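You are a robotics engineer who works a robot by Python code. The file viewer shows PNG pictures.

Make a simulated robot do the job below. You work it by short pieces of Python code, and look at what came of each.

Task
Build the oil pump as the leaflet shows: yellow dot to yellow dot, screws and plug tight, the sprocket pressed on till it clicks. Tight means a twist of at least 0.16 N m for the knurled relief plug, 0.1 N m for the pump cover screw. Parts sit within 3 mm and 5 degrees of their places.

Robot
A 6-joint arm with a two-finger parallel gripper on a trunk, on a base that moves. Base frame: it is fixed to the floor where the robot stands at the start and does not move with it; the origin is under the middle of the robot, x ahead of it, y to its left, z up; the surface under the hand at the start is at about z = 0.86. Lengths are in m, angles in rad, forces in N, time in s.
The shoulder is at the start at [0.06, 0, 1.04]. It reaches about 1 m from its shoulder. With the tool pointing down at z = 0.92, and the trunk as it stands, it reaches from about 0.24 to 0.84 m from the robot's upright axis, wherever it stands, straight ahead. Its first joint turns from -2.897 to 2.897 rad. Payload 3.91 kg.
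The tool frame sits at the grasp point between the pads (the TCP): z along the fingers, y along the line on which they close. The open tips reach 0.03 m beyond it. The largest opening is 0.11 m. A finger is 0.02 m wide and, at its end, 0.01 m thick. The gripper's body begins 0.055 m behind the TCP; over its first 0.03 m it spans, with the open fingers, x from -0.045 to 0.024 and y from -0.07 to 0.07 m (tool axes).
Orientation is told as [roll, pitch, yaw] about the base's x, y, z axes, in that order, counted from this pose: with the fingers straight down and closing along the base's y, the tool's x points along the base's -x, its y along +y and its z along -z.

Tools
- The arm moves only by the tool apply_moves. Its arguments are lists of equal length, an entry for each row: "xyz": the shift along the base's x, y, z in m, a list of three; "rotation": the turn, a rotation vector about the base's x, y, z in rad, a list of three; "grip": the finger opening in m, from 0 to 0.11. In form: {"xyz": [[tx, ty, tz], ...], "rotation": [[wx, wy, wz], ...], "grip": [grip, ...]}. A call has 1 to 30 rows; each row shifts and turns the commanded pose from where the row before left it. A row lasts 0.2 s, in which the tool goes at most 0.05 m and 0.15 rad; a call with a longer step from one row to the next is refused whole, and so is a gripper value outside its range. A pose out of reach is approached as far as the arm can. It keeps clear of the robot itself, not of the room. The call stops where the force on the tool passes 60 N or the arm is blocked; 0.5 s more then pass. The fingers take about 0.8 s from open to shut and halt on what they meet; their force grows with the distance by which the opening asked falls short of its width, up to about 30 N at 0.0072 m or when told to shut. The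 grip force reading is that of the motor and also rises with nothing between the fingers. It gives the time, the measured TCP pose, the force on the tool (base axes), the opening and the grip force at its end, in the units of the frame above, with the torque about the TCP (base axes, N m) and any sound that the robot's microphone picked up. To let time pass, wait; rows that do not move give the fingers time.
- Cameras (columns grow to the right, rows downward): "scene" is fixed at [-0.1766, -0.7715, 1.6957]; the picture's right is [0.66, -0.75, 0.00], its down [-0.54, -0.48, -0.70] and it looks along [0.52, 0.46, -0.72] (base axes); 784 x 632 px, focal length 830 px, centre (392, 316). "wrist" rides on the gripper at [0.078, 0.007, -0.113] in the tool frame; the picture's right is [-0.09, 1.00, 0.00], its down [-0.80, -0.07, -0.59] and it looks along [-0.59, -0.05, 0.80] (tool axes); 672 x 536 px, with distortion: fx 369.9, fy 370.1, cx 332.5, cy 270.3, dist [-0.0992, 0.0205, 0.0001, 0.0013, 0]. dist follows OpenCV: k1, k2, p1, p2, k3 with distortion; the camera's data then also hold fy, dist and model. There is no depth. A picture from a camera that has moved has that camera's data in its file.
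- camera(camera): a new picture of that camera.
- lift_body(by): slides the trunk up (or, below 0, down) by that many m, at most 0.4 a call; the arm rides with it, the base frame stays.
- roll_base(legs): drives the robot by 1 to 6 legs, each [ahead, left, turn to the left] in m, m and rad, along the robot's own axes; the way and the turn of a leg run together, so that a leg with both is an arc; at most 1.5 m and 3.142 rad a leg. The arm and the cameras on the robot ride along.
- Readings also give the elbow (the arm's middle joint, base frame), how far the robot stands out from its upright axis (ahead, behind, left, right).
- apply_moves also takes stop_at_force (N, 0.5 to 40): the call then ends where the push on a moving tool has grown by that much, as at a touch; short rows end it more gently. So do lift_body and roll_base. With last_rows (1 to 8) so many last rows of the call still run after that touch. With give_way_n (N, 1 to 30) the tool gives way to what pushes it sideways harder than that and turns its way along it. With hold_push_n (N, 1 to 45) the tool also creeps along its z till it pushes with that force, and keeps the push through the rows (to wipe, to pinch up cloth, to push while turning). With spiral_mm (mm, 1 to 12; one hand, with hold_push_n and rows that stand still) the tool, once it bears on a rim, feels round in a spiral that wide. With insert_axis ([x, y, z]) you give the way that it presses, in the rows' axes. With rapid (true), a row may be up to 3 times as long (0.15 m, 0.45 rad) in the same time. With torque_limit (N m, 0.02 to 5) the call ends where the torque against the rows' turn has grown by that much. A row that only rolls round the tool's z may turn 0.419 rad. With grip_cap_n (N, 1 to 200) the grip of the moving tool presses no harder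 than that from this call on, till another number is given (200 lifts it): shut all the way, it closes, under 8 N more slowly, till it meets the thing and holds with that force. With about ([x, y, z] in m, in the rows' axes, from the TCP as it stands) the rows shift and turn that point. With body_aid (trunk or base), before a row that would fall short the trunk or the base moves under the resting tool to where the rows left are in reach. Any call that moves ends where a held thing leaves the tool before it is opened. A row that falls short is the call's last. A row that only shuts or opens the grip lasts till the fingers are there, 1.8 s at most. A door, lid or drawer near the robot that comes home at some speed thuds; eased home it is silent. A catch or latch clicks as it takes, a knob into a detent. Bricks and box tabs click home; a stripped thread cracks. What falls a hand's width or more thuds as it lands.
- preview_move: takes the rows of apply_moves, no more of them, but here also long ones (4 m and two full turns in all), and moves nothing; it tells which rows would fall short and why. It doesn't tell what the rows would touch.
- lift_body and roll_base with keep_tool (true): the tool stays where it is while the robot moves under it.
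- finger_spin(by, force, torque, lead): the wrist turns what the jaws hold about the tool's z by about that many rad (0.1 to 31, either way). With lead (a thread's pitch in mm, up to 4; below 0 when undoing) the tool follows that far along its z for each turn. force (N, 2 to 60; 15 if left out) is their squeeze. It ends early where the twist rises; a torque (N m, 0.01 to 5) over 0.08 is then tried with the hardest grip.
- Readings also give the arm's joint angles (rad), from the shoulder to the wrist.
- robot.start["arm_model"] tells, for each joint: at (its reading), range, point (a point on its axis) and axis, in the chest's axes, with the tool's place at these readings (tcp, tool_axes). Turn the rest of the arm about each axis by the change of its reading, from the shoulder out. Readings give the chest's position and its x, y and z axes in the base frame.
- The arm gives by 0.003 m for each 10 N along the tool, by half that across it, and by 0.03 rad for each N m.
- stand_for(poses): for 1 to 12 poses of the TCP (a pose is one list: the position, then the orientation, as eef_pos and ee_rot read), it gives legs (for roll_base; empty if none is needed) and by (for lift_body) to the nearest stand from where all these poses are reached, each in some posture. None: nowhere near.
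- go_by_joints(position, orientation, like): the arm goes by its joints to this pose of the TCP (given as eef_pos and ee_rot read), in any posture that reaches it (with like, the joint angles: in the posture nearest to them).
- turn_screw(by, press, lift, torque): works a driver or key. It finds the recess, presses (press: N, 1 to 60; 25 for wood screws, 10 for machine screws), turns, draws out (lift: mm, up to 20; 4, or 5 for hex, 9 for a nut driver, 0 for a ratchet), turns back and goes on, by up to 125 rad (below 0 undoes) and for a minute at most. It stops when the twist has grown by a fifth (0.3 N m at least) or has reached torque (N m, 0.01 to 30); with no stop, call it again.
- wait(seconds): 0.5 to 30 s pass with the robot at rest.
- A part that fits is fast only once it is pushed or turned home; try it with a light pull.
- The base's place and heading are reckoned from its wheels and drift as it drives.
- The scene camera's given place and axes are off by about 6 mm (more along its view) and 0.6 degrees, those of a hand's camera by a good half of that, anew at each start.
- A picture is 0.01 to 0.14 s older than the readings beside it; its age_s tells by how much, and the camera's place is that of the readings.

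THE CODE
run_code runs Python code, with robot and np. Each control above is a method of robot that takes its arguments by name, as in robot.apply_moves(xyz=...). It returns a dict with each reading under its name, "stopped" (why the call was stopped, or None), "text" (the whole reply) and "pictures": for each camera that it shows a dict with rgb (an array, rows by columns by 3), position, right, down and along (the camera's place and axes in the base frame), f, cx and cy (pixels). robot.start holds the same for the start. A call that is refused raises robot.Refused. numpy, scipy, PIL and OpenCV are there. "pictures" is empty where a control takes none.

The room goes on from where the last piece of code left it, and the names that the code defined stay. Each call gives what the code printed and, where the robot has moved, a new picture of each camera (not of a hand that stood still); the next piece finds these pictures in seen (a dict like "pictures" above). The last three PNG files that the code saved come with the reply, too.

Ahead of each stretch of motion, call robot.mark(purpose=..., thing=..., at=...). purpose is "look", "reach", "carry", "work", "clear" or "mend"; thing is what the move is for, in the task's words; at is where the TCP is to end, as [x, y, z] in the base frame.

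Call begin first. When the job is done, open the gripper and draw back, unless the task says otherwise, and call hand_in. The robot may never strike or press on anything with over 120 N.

Request:
begin()

```text
The code runs in /workdir/runs/start0.
clock: 0.0
eef_pos: [0.438, 0.0074, 1.1386]
ee_rot: [0.001, -0.001, 0.0]
contact_force: [-0.9, -1.5, -0.1]
wrist_torque: [-0.01, 0.03, -0.04]
finger_gap: 0.1103
grip_force: 0.1
joint angles: [-0.192, 0.19, 0.0, 1.604, 0.0, 1.347, 0.192]
elbow: [0.0916, 0.0067, 1.4693]
trunk travel left (down, up): [-0.455, 0.085]
robot x, y, heading: [0.0021, -0.0015, -0.001]
stands out: [0.483, 0.28, 0.28, 0.28]
chest position: [-0.0002, 0.0007, 1.0394]
chest axes: [[1.0, 0.0, -0.0004], [0.0, 1.0, -0.0001], [0.0004, 0.0001, 1.0]]
at 0 s; pictures: scene, wrist
```

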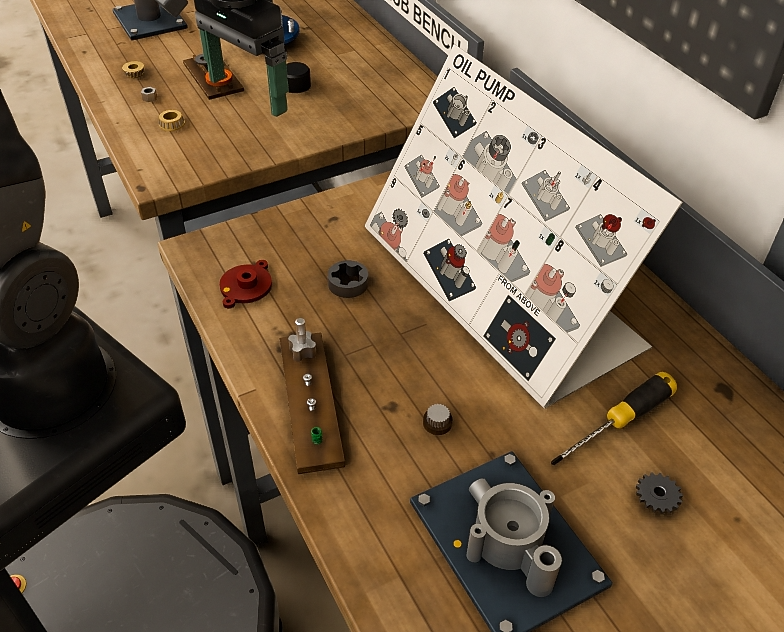

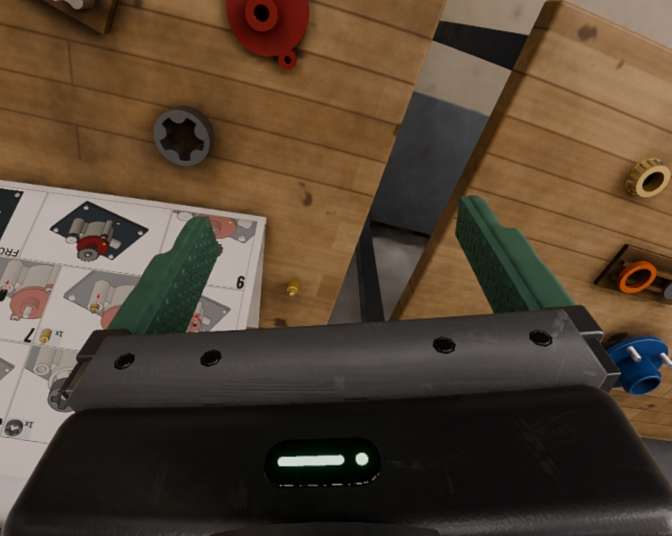

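```python
from PIL import Image
import cv2
print(robot.start.keys())
print(robot.start['arm_model'])
P=robot.start['pictures']
for k in P:
    print(k,{a:b for a,b in P[k].items() if a!='rgb'})
def crop(p,x0,y0,x1,y1,s,name):
    rgb=p['rgb'] if isinstance(p,dict) else p
    im=Image.fromarray(np.asarray(rgb).astype(np.uint8)).crop((x0,y0,x1,y1)).resize((int((x1-x0)*s),int((y1-y0)*s)),Image.LANCZOS)
    im.save(name)
crop(P['scene'],350,30,700,410,3.5,'a.png')
crop(P['scene'],200,230,480,490,4,'b.png')
crop(P['scene'],400,350,720,632,4,'c.png')
```

```text
dict_keys(['stopped', 'text', 'clock', 'eef_pos', 'ee_rot', 'contact_force', 'wrist_torque', 'finger_gap', 'grip_force', 'joint angles', 'elbow', 'trunk travel left (down, up)', 'robot x, y, heading', 'stands out', 'chest position', 'chest axes', 'pictures', 'arm_model'])
{'at': [-0.19216, 0.19059, 0.0, 1.60396, 0.0, 1.34705, 0.19164], 'range': [[-2.86234, 2.86234], [-1.46608, 2.05949], [0.0, 0.0], [0.03491, 2.6529], [-2.86234, 2.86234], [-2.00713, 2.00713], [-3.00197, 3.00197]], 'point': [[0.0596, -0.0001, -0.1799], [0.0596, -0.0001, 0.0001], [0.0835, 0.0046, 0.1268], [0.0911, 0.0061, 0.4318], [0.1905, 0.0254, 0.3576], [0.4373, 0.0071, 0.3034], [0.4373, 0.0071, 0.2334]], 'axis': [[0.0004, 0.0001, -1.0], [-0.191, 0.9816, 0.0], [0.0, 0.0, 0.0], [-0.191, 0.9816, 0.0], [0.9572, 0.1863, -0.2214], [-0.191, 0.9816, 0.0], [0.0006, 0.0001, -1.0]], 'slides': [False, False, False, False, False, False, False], 'tcp': [0.4374, 0.0071, 0.0984], 'tool_axes': [[-1.0, -0.0005, -0.0006], [-0.0005, 1.0, 0.0001], [0.0006, 0.0001, -1.0]]}
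scene {'position': array([-0.1766, -0.7715,  1.6957]), 'right': array([ 0.662 , -0.7495,  0.    ]), 'down': array([-0.538 , -0.4752, -0.6962]), 'along': array([ 0.5218,  0.4609, -0.7178]), 'f': 830.1, 'cx': 392.0, 'cy': 316.0, 'age_s': 0.073}
wrist {'position': array([0.3597, 0.0149, 1.2509]), 'right': array([ 8.640e-02,  9.963e-01, -9.000e-04]), 'down': array([ 0.8012, -0.069 ,  0.5945]), 'along': array([ 0.5922, -0.0521, -0.8042]), 'f': 369.9, 'cx': 332.5, 'cy': 270.3, 'fy': 370.1, 'dist': array([-0.0992,  0.0205,  0.0001,  0.0013,  0.    ]), 'model': 'radial', 'age_s': 0.029}
at 0 s; pictures: a.png, b.png, c.png
```

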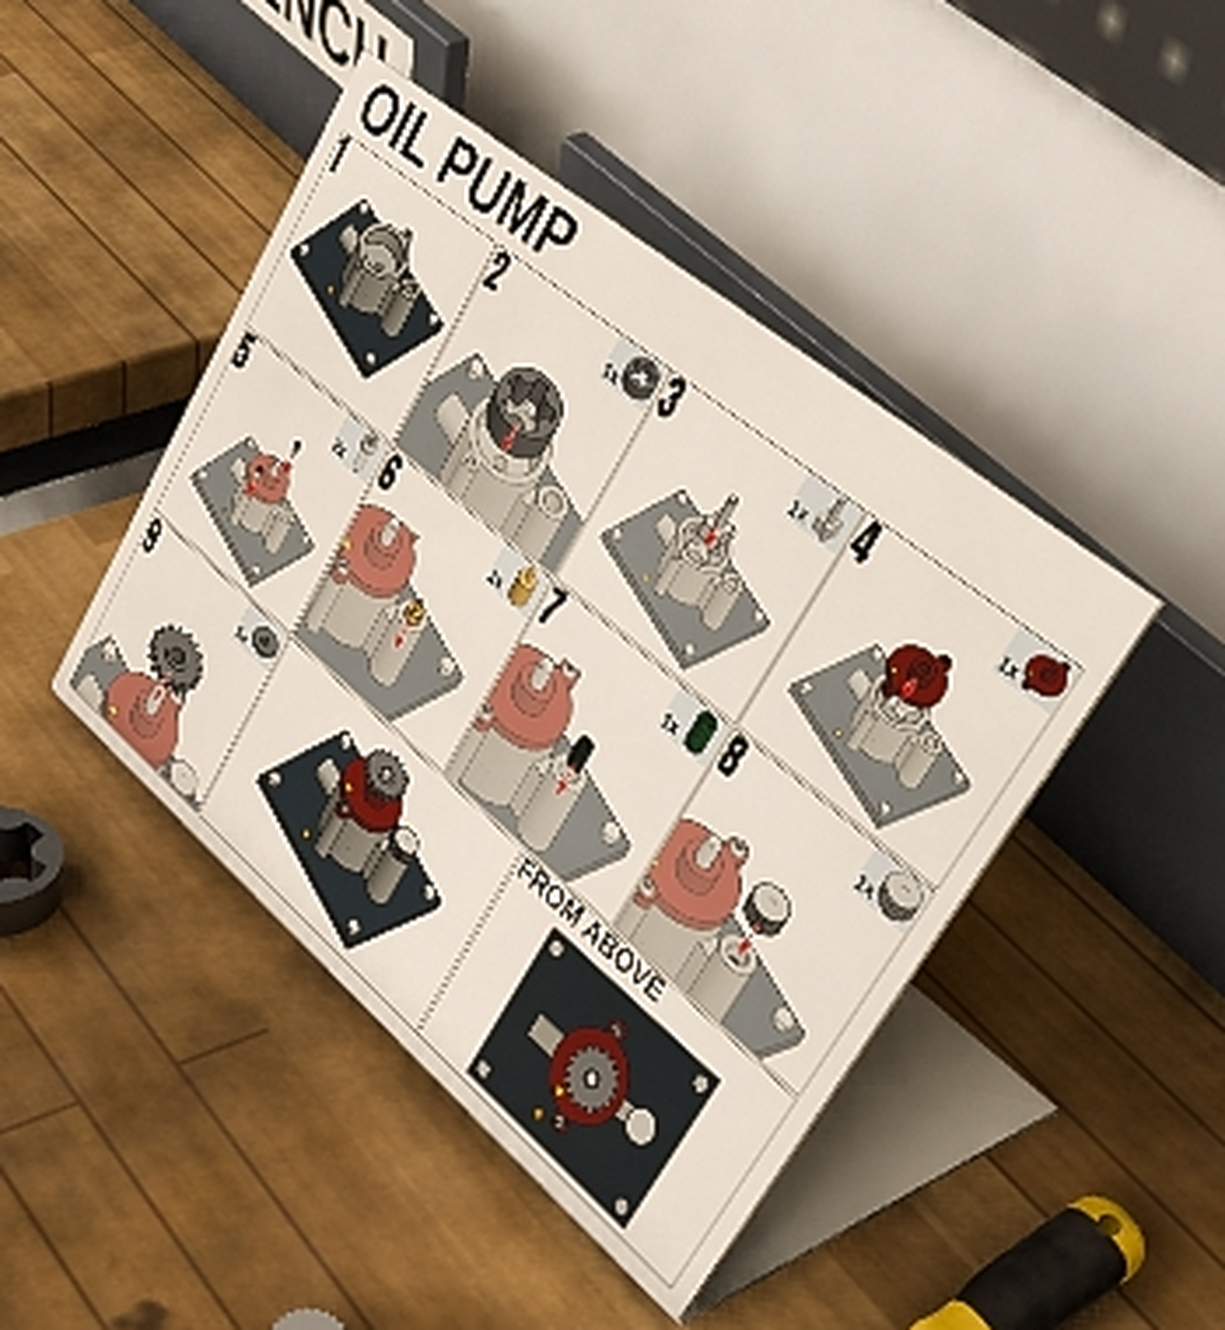

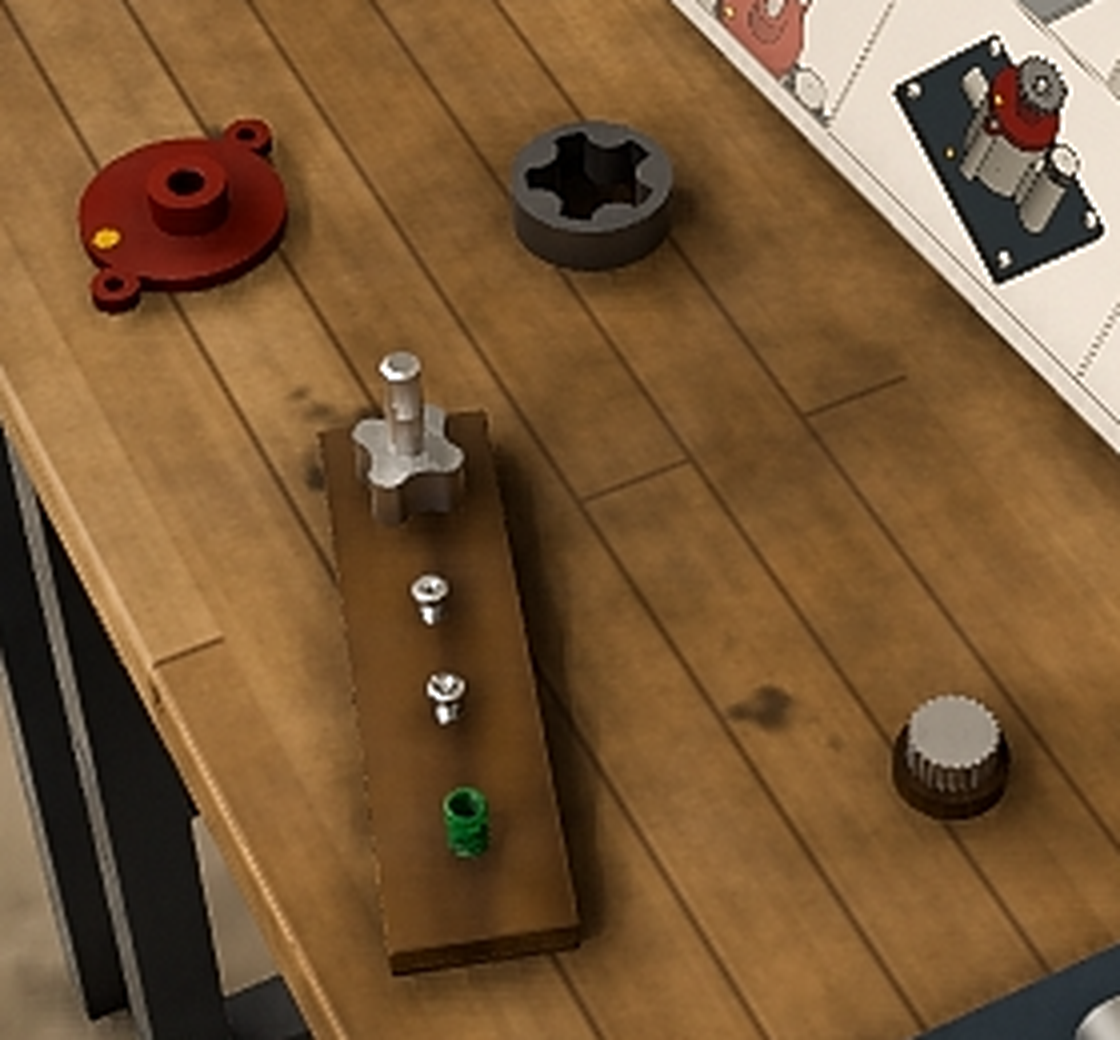

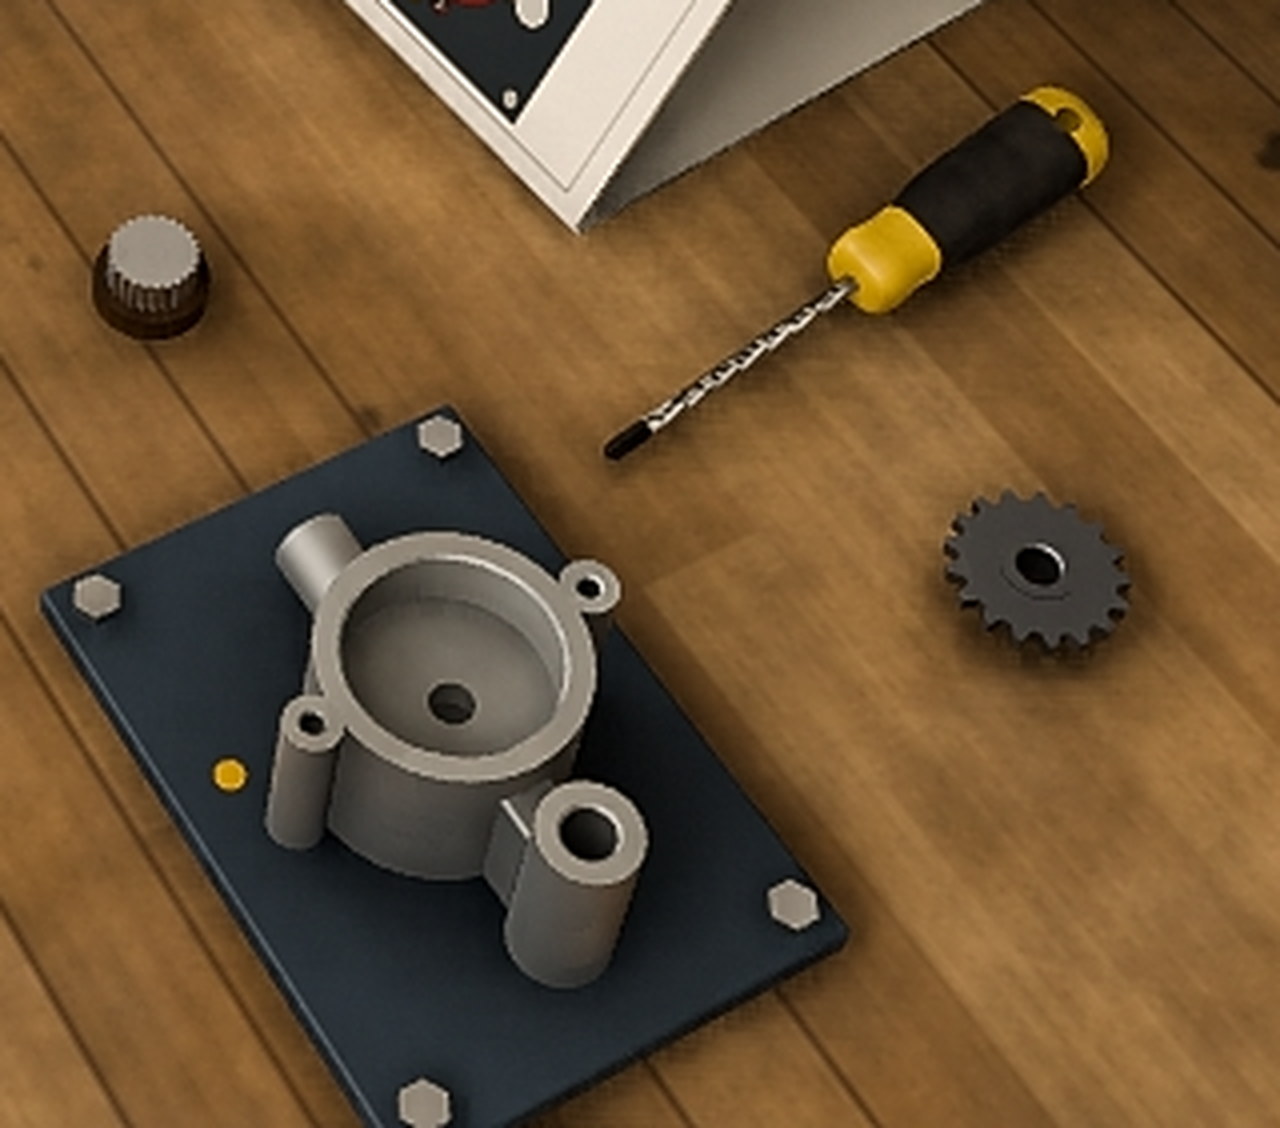

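```python
from scipy.spatial.transform import Rotation as Rot
np.set_printoptions(precision=4,suppress=True,linewidth=160)
def camR(p): 
    R=np.stack([p['right'],p['down'],p['along']],1)
    U,_,Vt=np.linalg.svd(R); return U@Vt
def camK(p): return np.array([[p['f'],0,p['cx']],[0,p.get('fy',p['f']),p['cy']],[0,0,1.]])
def camD(p): return np.array(p.get('dist',np.zeros(5)),float)
def ray(p,u,v):
    n=cv2.undistortPointsIter(np.array([[[u,v]]],float),camK(p),camD(p),None,None,(3,50,1e-10))[0,0]
    d=camR(p)@np.array([n[0],n[1],1.]); return np.array(p['position']),d/np.linalg.norm(d)
def onz(p,u,v,z):
    o,d=ray(p,u,v); return o+d*(z-o[2])/d[2]
def proj(p,X):
    X=np.atleast_2d(np.array(X,float)); Xc=(X-p['position'])@camR(p)
    return cv2.projectPoints(Xc,np.zeros(3),np.zeros(3),camK(p),camD(p))[0][:,0]
def tri(obs):
    A=np.zeros((3,3));b=np.zeros(3)
    for p,u,v in obs:
        o,d=ray(p,u,v);M=np.eye(3)-np.outer(d,d);A+=M;b+=M@o
    X=np.linalg.solve(A,b)
    return X,[proj(p,X)[0]-[u,v] for p,u,v in obs]
S0=P['scene'];W0=P['wrist']
print('ring',tri([(S0,348,275),(W0,182,135)]))
print('cover hub',tri([(S0,246,275.5),(W0,261,13)]))
print('cover ear',tri([(S0,261.7,263.5),(W0,287.5,60)]))
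print('leaflet corner',tri([(S0,365,227),(W0,267,217)]))
for n,(u,v,z) in dict(ring=(348,275,.88),cover=(246,283,.868),shaft=(300,322,.93),s1=(307.5,377,.89),s2=(311.5,402,.89),spring=(316.5,431,.89),plug=(438.5,413,.885),body=(513.5,514,.93),relief=(547.5,558,.93),spr=(660,491,.875),tip=(553,463,.865),butt=(670,378,.875),lf1=(365,227,.86),lf2=(545,407,.86),lf3=(652,346,.86),tc=(160,241,.86),te=(350,630,.86)).items():
    print(n,onz(S0,u,v,z))
print('piston',onz(W0,292,289,.87))
# average several scene frames for less noise
ims=[robot.camera(camera='scene')['pictures']['scene']['rgb'].astype(float) for i in range(6)]
Sav=np.mean(ims,0)
src=np.float32([[350+362/3.5,30+55/3.5],[350+1162/3.5,30+603/3.5],[350+682/3.5,30+1320/3.5],[350+52/3.5,30+688/3.5]])
H=cv2.getPerspectiveTransform(src,np.float32([[0,0],[1600,0],[1600,1150],[0,1150]]))
Image.fromarray(cv2.warpPerspective(Sav,H,(1600,1150),flags=cv2.INTER_CUBIC).clip(0,255).astype(np.uint8)).save('a.png')
crop(W0,0,0,340,340,4,'b.png')
```

```text
ring (array([ 0.446 , -0.1437,  0.8764]), [array([ 3.7255, -2.4208]), array([ 1.3581, -6.373 ])])
cover hub (array([ 0.3474, -0.0413,  0.8799]), [array([ 6.819, -1.821]), array([  4.4009, -12.2191])])
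cover ear (array([ 0.3882, -0.0262,  0.8669]), [array([ 5.975 , -2.0223]), array([  3.7422, -10.0794])])
leaflet corner (array([ 0.5525, -0.0778,  0.8648]), [array([ 3.1351, -2.7993]), array([ 1.0177, -5.5437])])
ring [ 0.436 -0.146  0.88 ]
cover [ 0.3352 -0.038   0.868 ]
shaft [ 0.2943 -0.1989  0.93  ]
s1 [ 0.2581 -0.2452  0.89  ]
s2 [ 0.2333 -0.2775  0.89  ]
spring [ 0.2064 -0.3131  0.89  ]
plug [ 0.3266 -0.4029  0.885 ]
body [ 0.2482 -0.5655  0.93  ]
relief [ 0.23   -0.6202  0.93  ]
spr [ 0.4139 -0.6588  0.875 ]
tip [ 0.3715 -0.543   0.865 ]
butt [ 0.5732 -0.5856  0.875 ]
lf1 [ 0.5484 -0.0748  0.86  ]
lf2 [ 0.4389 -0.4867  0.86  ]
lf3 [ 0.6217 -0.5364  0.86  ]
tc [0.3152 0.1387 0.86  ]
te [ 0.066  -0.4997  0.86  ]
piston [ 0.6664 -0.0662  0.87  ]
at 0 s; pictures: a.png, b.png
```

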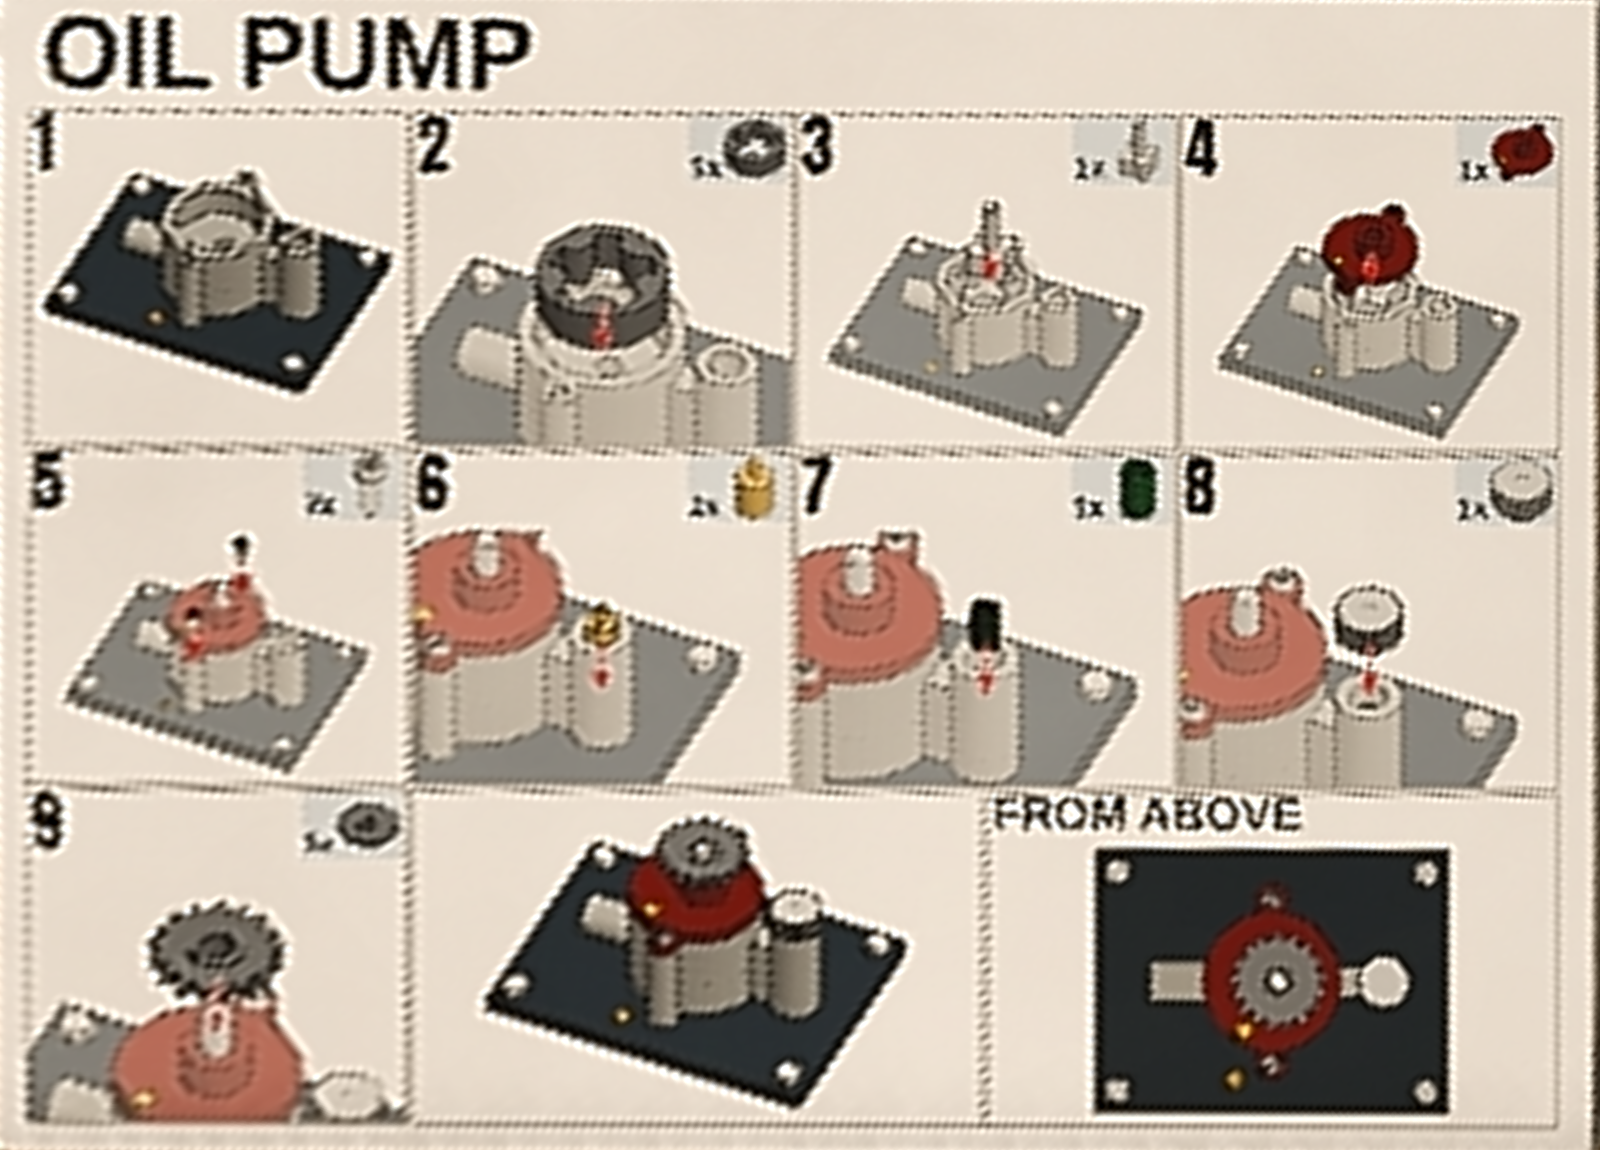

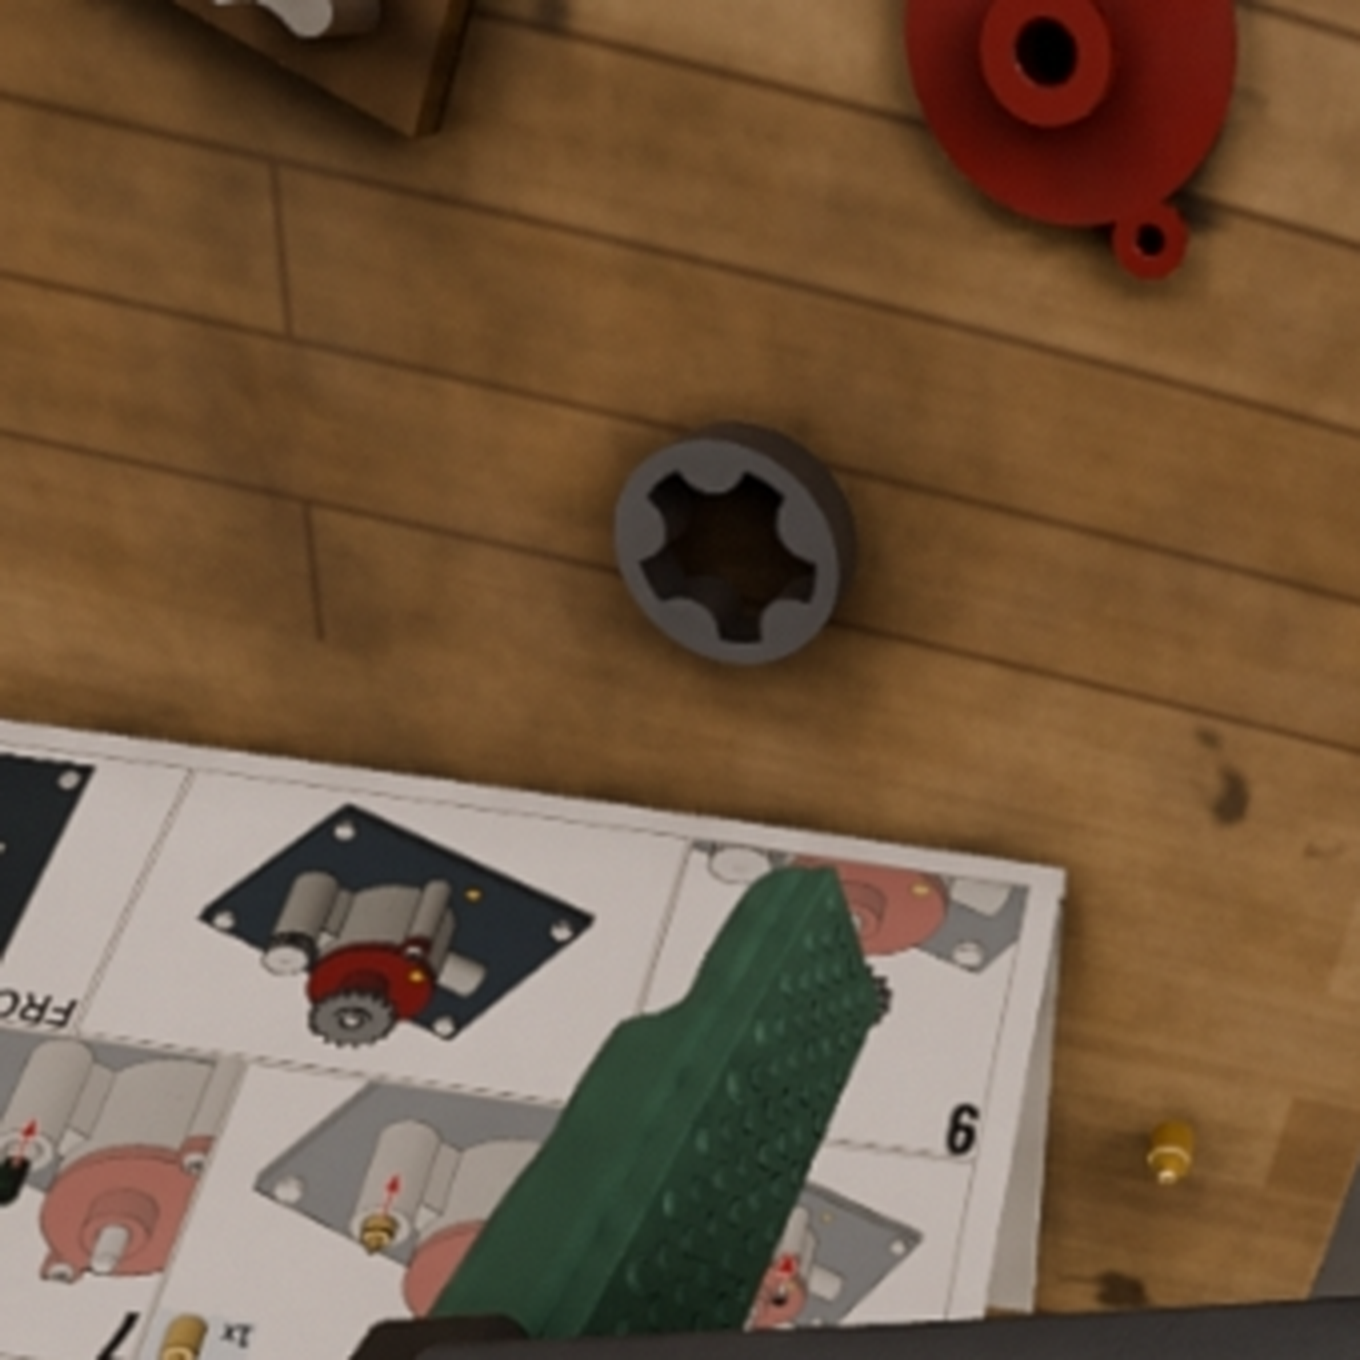

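```python
import pickle
from scipy.interpolate import PchipInterpolator, CubicSpline
R0=np.diag([-1.,1,-1])
def Rtool(rpy): return Rot.from_euler('xyz',rpy).as_matrix()@R0
LOG=[]
state={'r':robot.start,'grip':0.11}
def rec(r,tag='',pics=True):
    state['r']=r
    if pics:
        pc=dict(r.get('pictures') or {})
        for c in ('wrist','scene'):
            pc[c]=robot.camera(camera=c)['pictures'][c]
        LOG.append(dict(tag=tag,pos=np.array(r['eef_pos']),rot=np.array(r['ee_rot']),gap=r['finger_gap'],w=pc['wrist'],s=pc['scene']))
    print(f"[{len(LOG)-1}] {tag} t={r['clock']} pos={r['eef_pos']} rot={r['ee_rot']} F={r['contact_force']} T={r['wrist_torque']} gap={r['finger_gap']} gf={r['grip_force']} stopped={r['stopped']}")
    known=('stopped','text','clock','eef_pos','ee_rot','contact_force','wrist_torque','finger_gap','grip_force','joint angles','elbow','trunk travel left (down, up)','robot x, y, heading','stands out','chest position','chest axes','pictures','arm_model')
    ex={k:v for k,v in r.items() if k not in known}
    if ex: print('   extra',ex)
    return r
LOG.append(dict(tag='start',pos=np.array(robot.start['eef_pos']),rot=np.array(robot.start['ee_rot']),gap=0.1103,w=W0,s=S0))
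def cur(): return np.array(state['r']['eef_pos'],float),np.array(state['r']['ee_rot'],float)
def plan(wps,rpy=None,grip=None,step=0.04,rstep=0.12,gspan=(0,1),rspan=(0,1),p0=None,rpy0=None,blend=0.04):
    """rows along a polyline with rounded corners, eased in and out"""
    c,e=cur()
    if p0 is not None: c=np.array(p0,float)
    if rpy0 is not None: e=np.array(rpy0,float)
    pts=[c]+[np.array(w,float) for w in wps]
    dense=[pts[0]]
    for i in range(1,len(pts)-1):
        a,b,d=pts[i-1],pts[i],pts[i+1]
        l1,l2=np.linalg.norm(b-a),np.linalg.norm(d-b)
        q0=b+(a-b)*min(blend/l1,.5);q1=b+(d-b)*min(blend/l2,.5)
        for t in np.linspace(0,1,15): dense.append((1-t)**2*q0+2*t*(1-t)*b+t*t*q1)
    dense.append(pts[-1]);dense=np.array(dense)
    s=np.r_[0,np.cumsum(np.linalg.norm(np.diff(dense,axis=0),axis=1)+1e-12)];L=s[-1]
    e1=e.copy() if rpy is None else np.array(rpy,float)
    g0=state['grip'];g1=g0 if grip is None else grip
    for n in range(1,200):
        t=np.linspace(0,1,n+1)
        v=np.minimum(1,np.minimum(np.arange(n)+1,n-np.arange(n))/2.5);u=np.r_[0,np.cumsum(v)]/v.sum()
        X=np.stack([np.interp(u*L,s,dense[:,k]) for k in range(3)],1)
        ur=np.clip((u-rspan[0])/(rspan[1]-rspan[0]),0,1)
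        Rs=Rot.from_euler('xyz',e+np.outer(ur,e1-e))
        dR=np.array([(Rs[i+1]*Rs[i].inv()).as_rotvec() for i in range(n)]);dX=np.diff(X,axis=0)
        if np.linalg.norm(dX,axis=1).max()<=step and np.linalg.norm(dR,axis=1).max()<=rstep: break
    G=g0+(g1-g0)*np.clip((u[1:]-gspan[0])/(gspan[1]-gspan[0]),0,1)
    return dict(xyz=dX.tolist(),rotation=dR.tolist(),grip=[float(g) for g in G])
def go(wps,rpy=None,grip=None,tag='',kw={},pics=True,**k):
    rows=plan(wps,rpy,grip,**k)
    n=len(rows['grip'])
    for i in range(0,n,30):
        r=robot.apply_moves(**{a:b[i:i+30] for a,b in rows.items()},**kw)
        state['grip']=rows['grip'][min(i+30,n)-1]
        if r['stopped']: break
    return rec(r,tag,pics)
robot.mark(purpose='reach',thing='outer rotor',at=[0.442,-0.145,0.902])
r=go([[0.44,-0.10,1.07]],[0,0,-0.22],0.095,'to ring 1')
print(r['text'])
```

```text
[1] to ring 1 t=1.8 pos=[0.4394, -0.101, 1.0718] rot=[-0.002, -0.001, -0.216] F=[0.5, 0.6, -0.1] T=[0.0, 0.02, -0.01] gap=0.0941 gf=0.1 stopped=None
   extra {"joints allow a turn about the tool's z of": [2.793, -3.142]}
clock: 1.8
eef_pos: [0.4394, -0.101, 1.0718]
ee_rot: [-0.002, -0.001, -0.216]
contact_force: [0.5, 0.6, -0.1]
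wrist_torque: [0.0, 0.02, -0.01]
finger_gap: 0.0941
grip_force: 0.1
joint angles: [0.089, 0.295, 0.0, 1.688, -0.003, 1.157, 0.131]
elbow: [0.1372, -0.006, 1.4661]
joints allow a turn about the tool's z of: [2.793, -3.142]
trunk travel left (down, up): [-0.455, 0.085]
robot x, y, heading: [0.0021, -0.0015, -0.001]
stands out: [0.49, 0.28, 0.28, 0.28]
chest position: [-0.0, 0.0004, 1.0394]
chest axes: [[1.0, 0.0, -0.0006], [0.0, 1.0, 0.0002], [0.0006, -0.0002, 1.0]]
at 2 s; pictures: scene, wrist
```

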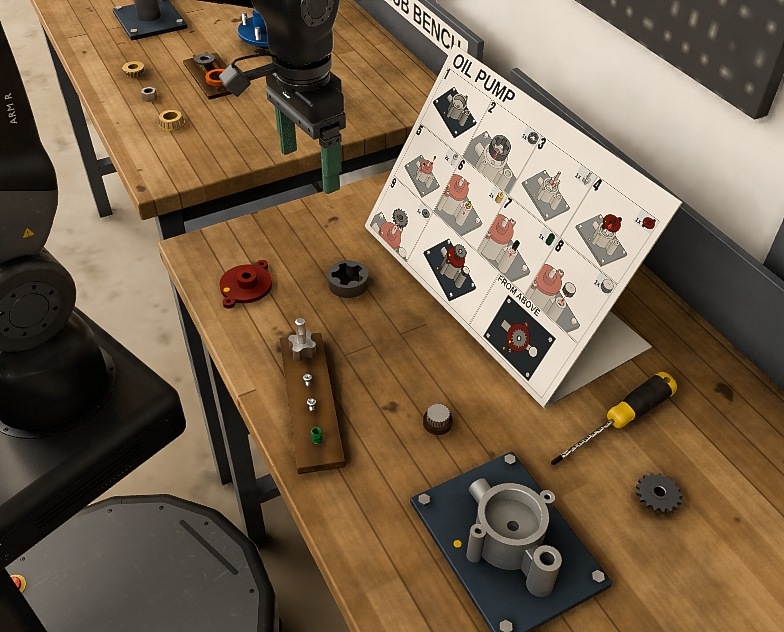

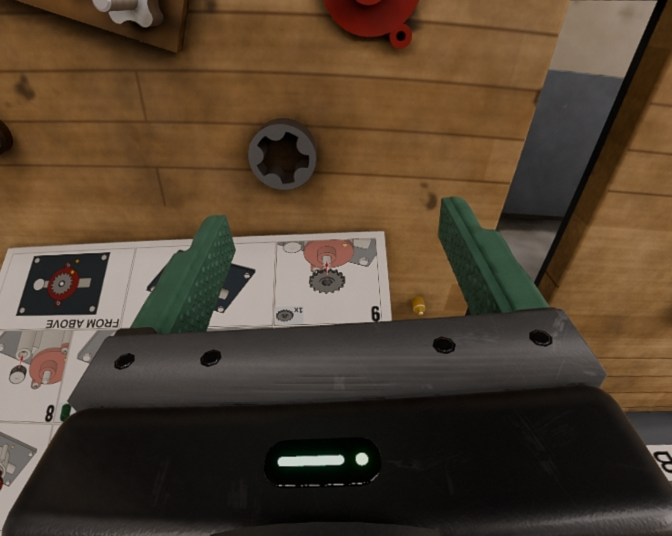

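```python
print(tri([(LOG[0]['w'],181.7,137.3),(LOG[1]['w'],282,157)]))
r=go([[0.441,-0.142,0.975]],[0,0,-0.40],0.075,'above ring')
crop(LOG[-1]['w'],0,0,672,400,2.2,'a.png')
crop(LOG[1]['w'],0,200,440,340,3.5,'b.png')
```

```text
(array([ 0.4568, -0.1516,  0.8689]), [array([-0.0037,  0.5673]), array([-0.0883, -0.6674])])
[2] above ring t=3.8 pos=[0.4419, -0.1412, 0.9735] rot=[-0.003, -0.001, -0.401] F=[0.0, 0.2, -0.1] T=[-0.03, 0.03, 0.03] gap=0.0749 gf=0.1 stopped=None
   extra {"joints allow a turn about the tool's z of": [2.793, -3.142]}
at 4 s; pictures: scene, wrist, a.png, b.png
```

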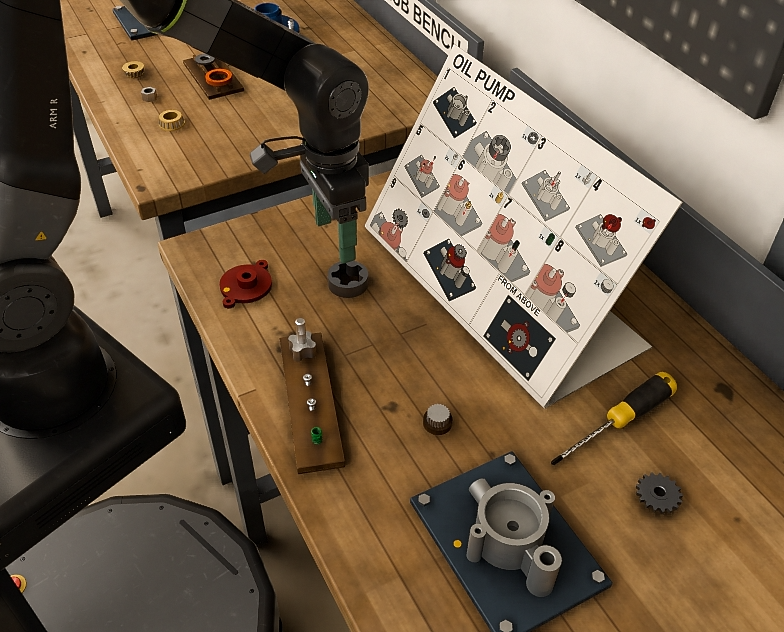

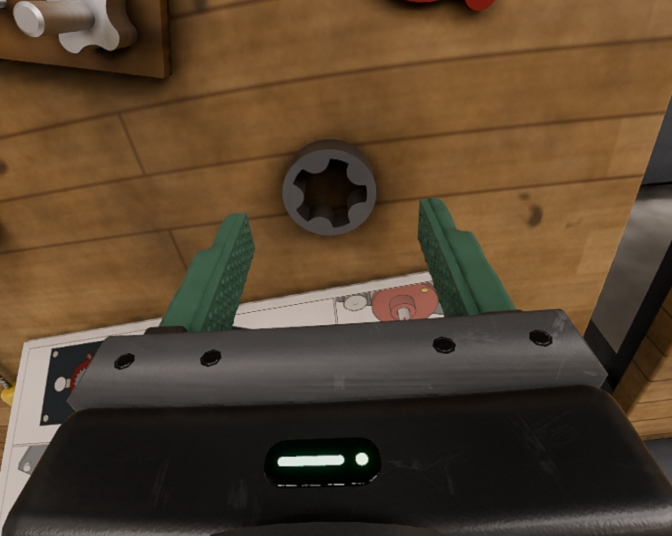

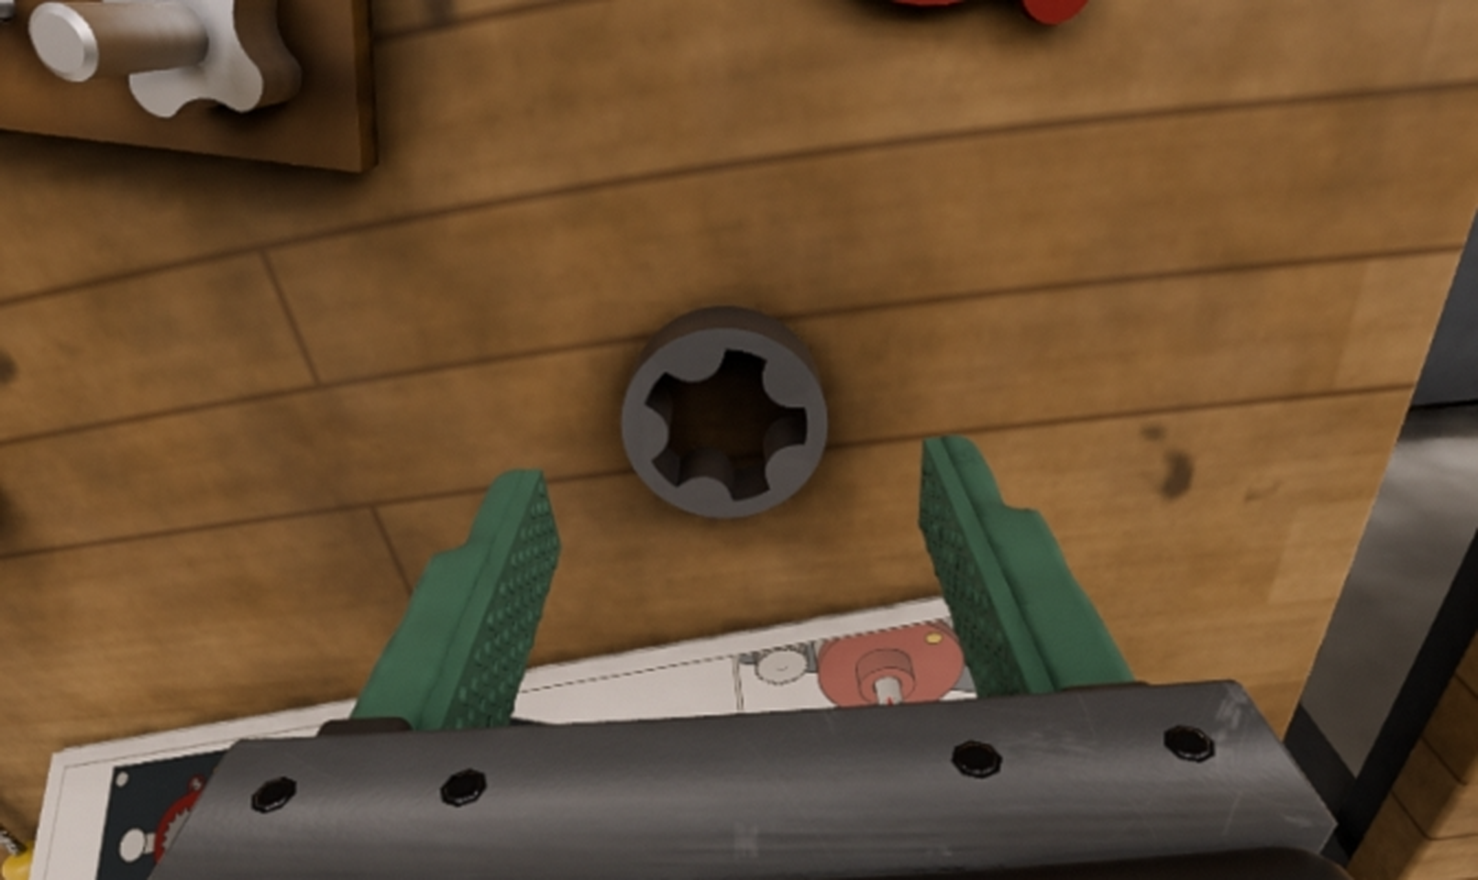

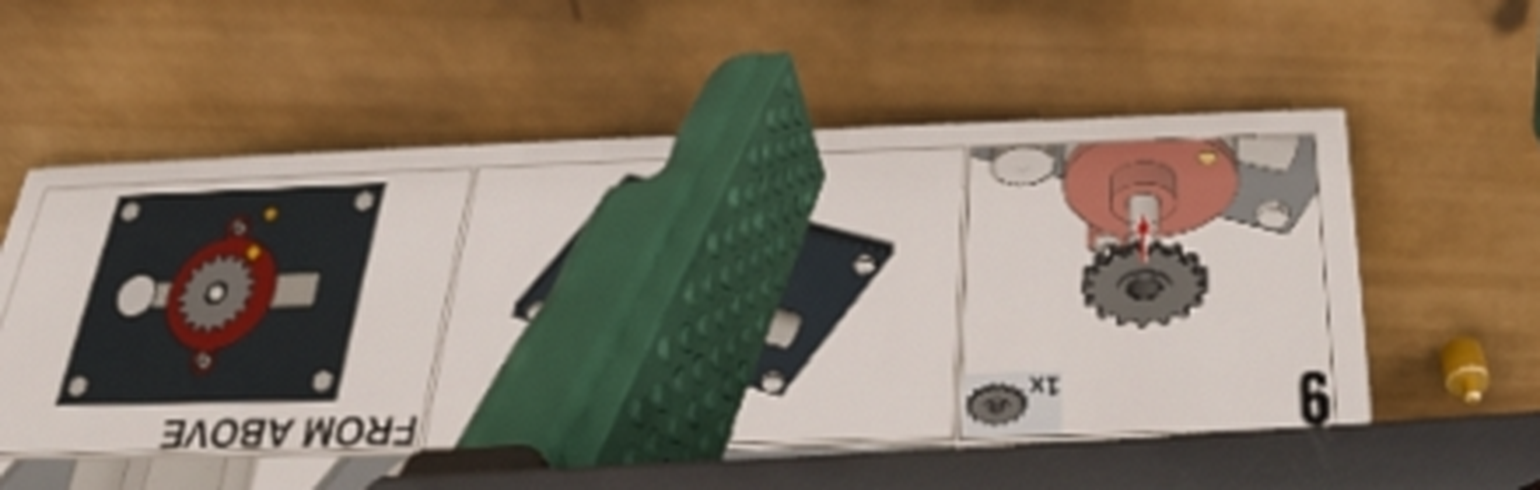

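```python
from scipy.optimize import least_squares
from scipy import ndimage as ndi
for L in LOG:
    Rt=Rtool(L['rot']);print(Rt.T@(L['w']['position']-L['pos']),(Rt.T@camR(L['w'])).T.ravel())
CAL=dict(w=np.zeros(6),s=np.zeros(6),zt=0.857)
def corr(p,d):
    R=camR(p);R2=R@Rot.from_rotvec(d[3:]).as_matrix()
    q=dict(p);q['position']=p['position']+R@d[:3];q['right'],q['down'],q['along']=R2.T;return q
def W(i): return corr(LOG[i]['w'],CAL['w'])
def S(i): return corr(LOG[i]['s'],CAL['s'])
def proj(p,X):
    X=np.atleast_2d(np.array(X,float)); Xc=(X-p['position'])@camR(p)
    x,y=Xc[:,0]/Xc[:,2],Xc[:,1]/Xc[:,2];k1,k2,p1,p2,k3=camD(p);r2=x*x+y*y;g=1+k1*r2+k2*r2*r2
    xd=x*g+2*p1*x*y+p2*(r2+2*x*x);yd=y*g+p1*(r2+2*y*y)+2*p2*x*y
    return np.stack([p['f']*xd+p['cx'],p.get('fy',p['f'])*yd+p['cy']],1)
def rays(p,uv):
    n=cv2.undistortPointsIter(np.array(uv,float).reshape(-1,1,2),camK(p),camD(p),None,None,(3,30,1e-10))[:,0]
    return np.c_[n,np.ones(len(n))]@camR(p).T
def onzs(p,uv,z):
    d=rays(p,uv);o=p['position'];return o+d*((z-o[2])/d[:,2])[:,None]
# pixel coordinates: continuous, the centre of pixel (0,0) is at (0.5,0.5)
def ortho(p,x0,x1,y0,y1,z,res,img=None,interp=cv2.INTER_CUBIC):
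    xs=np.arange(x0,x1,res)+res/2;ys=np.arange(y1,y0,-res)-res/2
    X,Y=np.meshgrid(xs,ys);Pw=np.c_[X.ravel(),Y.ravel(),np.full(X.size,z)];uv=proj(p,Pw)-.5
    uv[((Pw-p['position'])@p['along'])<0.01]=-100
    im=p['rgb'] if img is None else img
    return cv2.remap(im,uv[:,0].reshape(X.shape).astype(np.float32),uv[:,1].reshape(X.shape).astype(np.float32),interp)
box=(0.28,0.68,-0.42,0.08)
Image.fromarray(np.hstack([ortho(p,*box,0.855,0.001) for p in (S(0),W(0),W(1),W(2))])).save('a.png')
crop(LOG[2]['w'],190,180,490,300,5,'b.png')
im=np.hstack([LOG[0]['s']['rgb'][30:130,190:300],LOG[1]['s']['rgb'][110:210,260:370],LOG[2]['s']['rgb'][190:290,280:390]])
crop(im,0,0,330,100,5,'c.png')
```

```text
[ 0.0782  0.0076 -0.1124] [-0.0864  0.9963  0.002  -0.8018 -0.0684 -0.5937 -0.5914 -0.0529  0.8047]
[ 0.0777  0.009  -0.1131] [-0.09    0.9959  0.001  -0.8011 -0.0718 -0.5942 -0.5917 -0.0543  0.8043]
[ 0.0785  0.0061 -0.1132] [-0.0901  0.9959  0.0008 -0.8023 -0.0721 -0.5925 -0.5901 -0.0541  0.8055]
at 4 s; pictures: a.png, b.png, c.png
```

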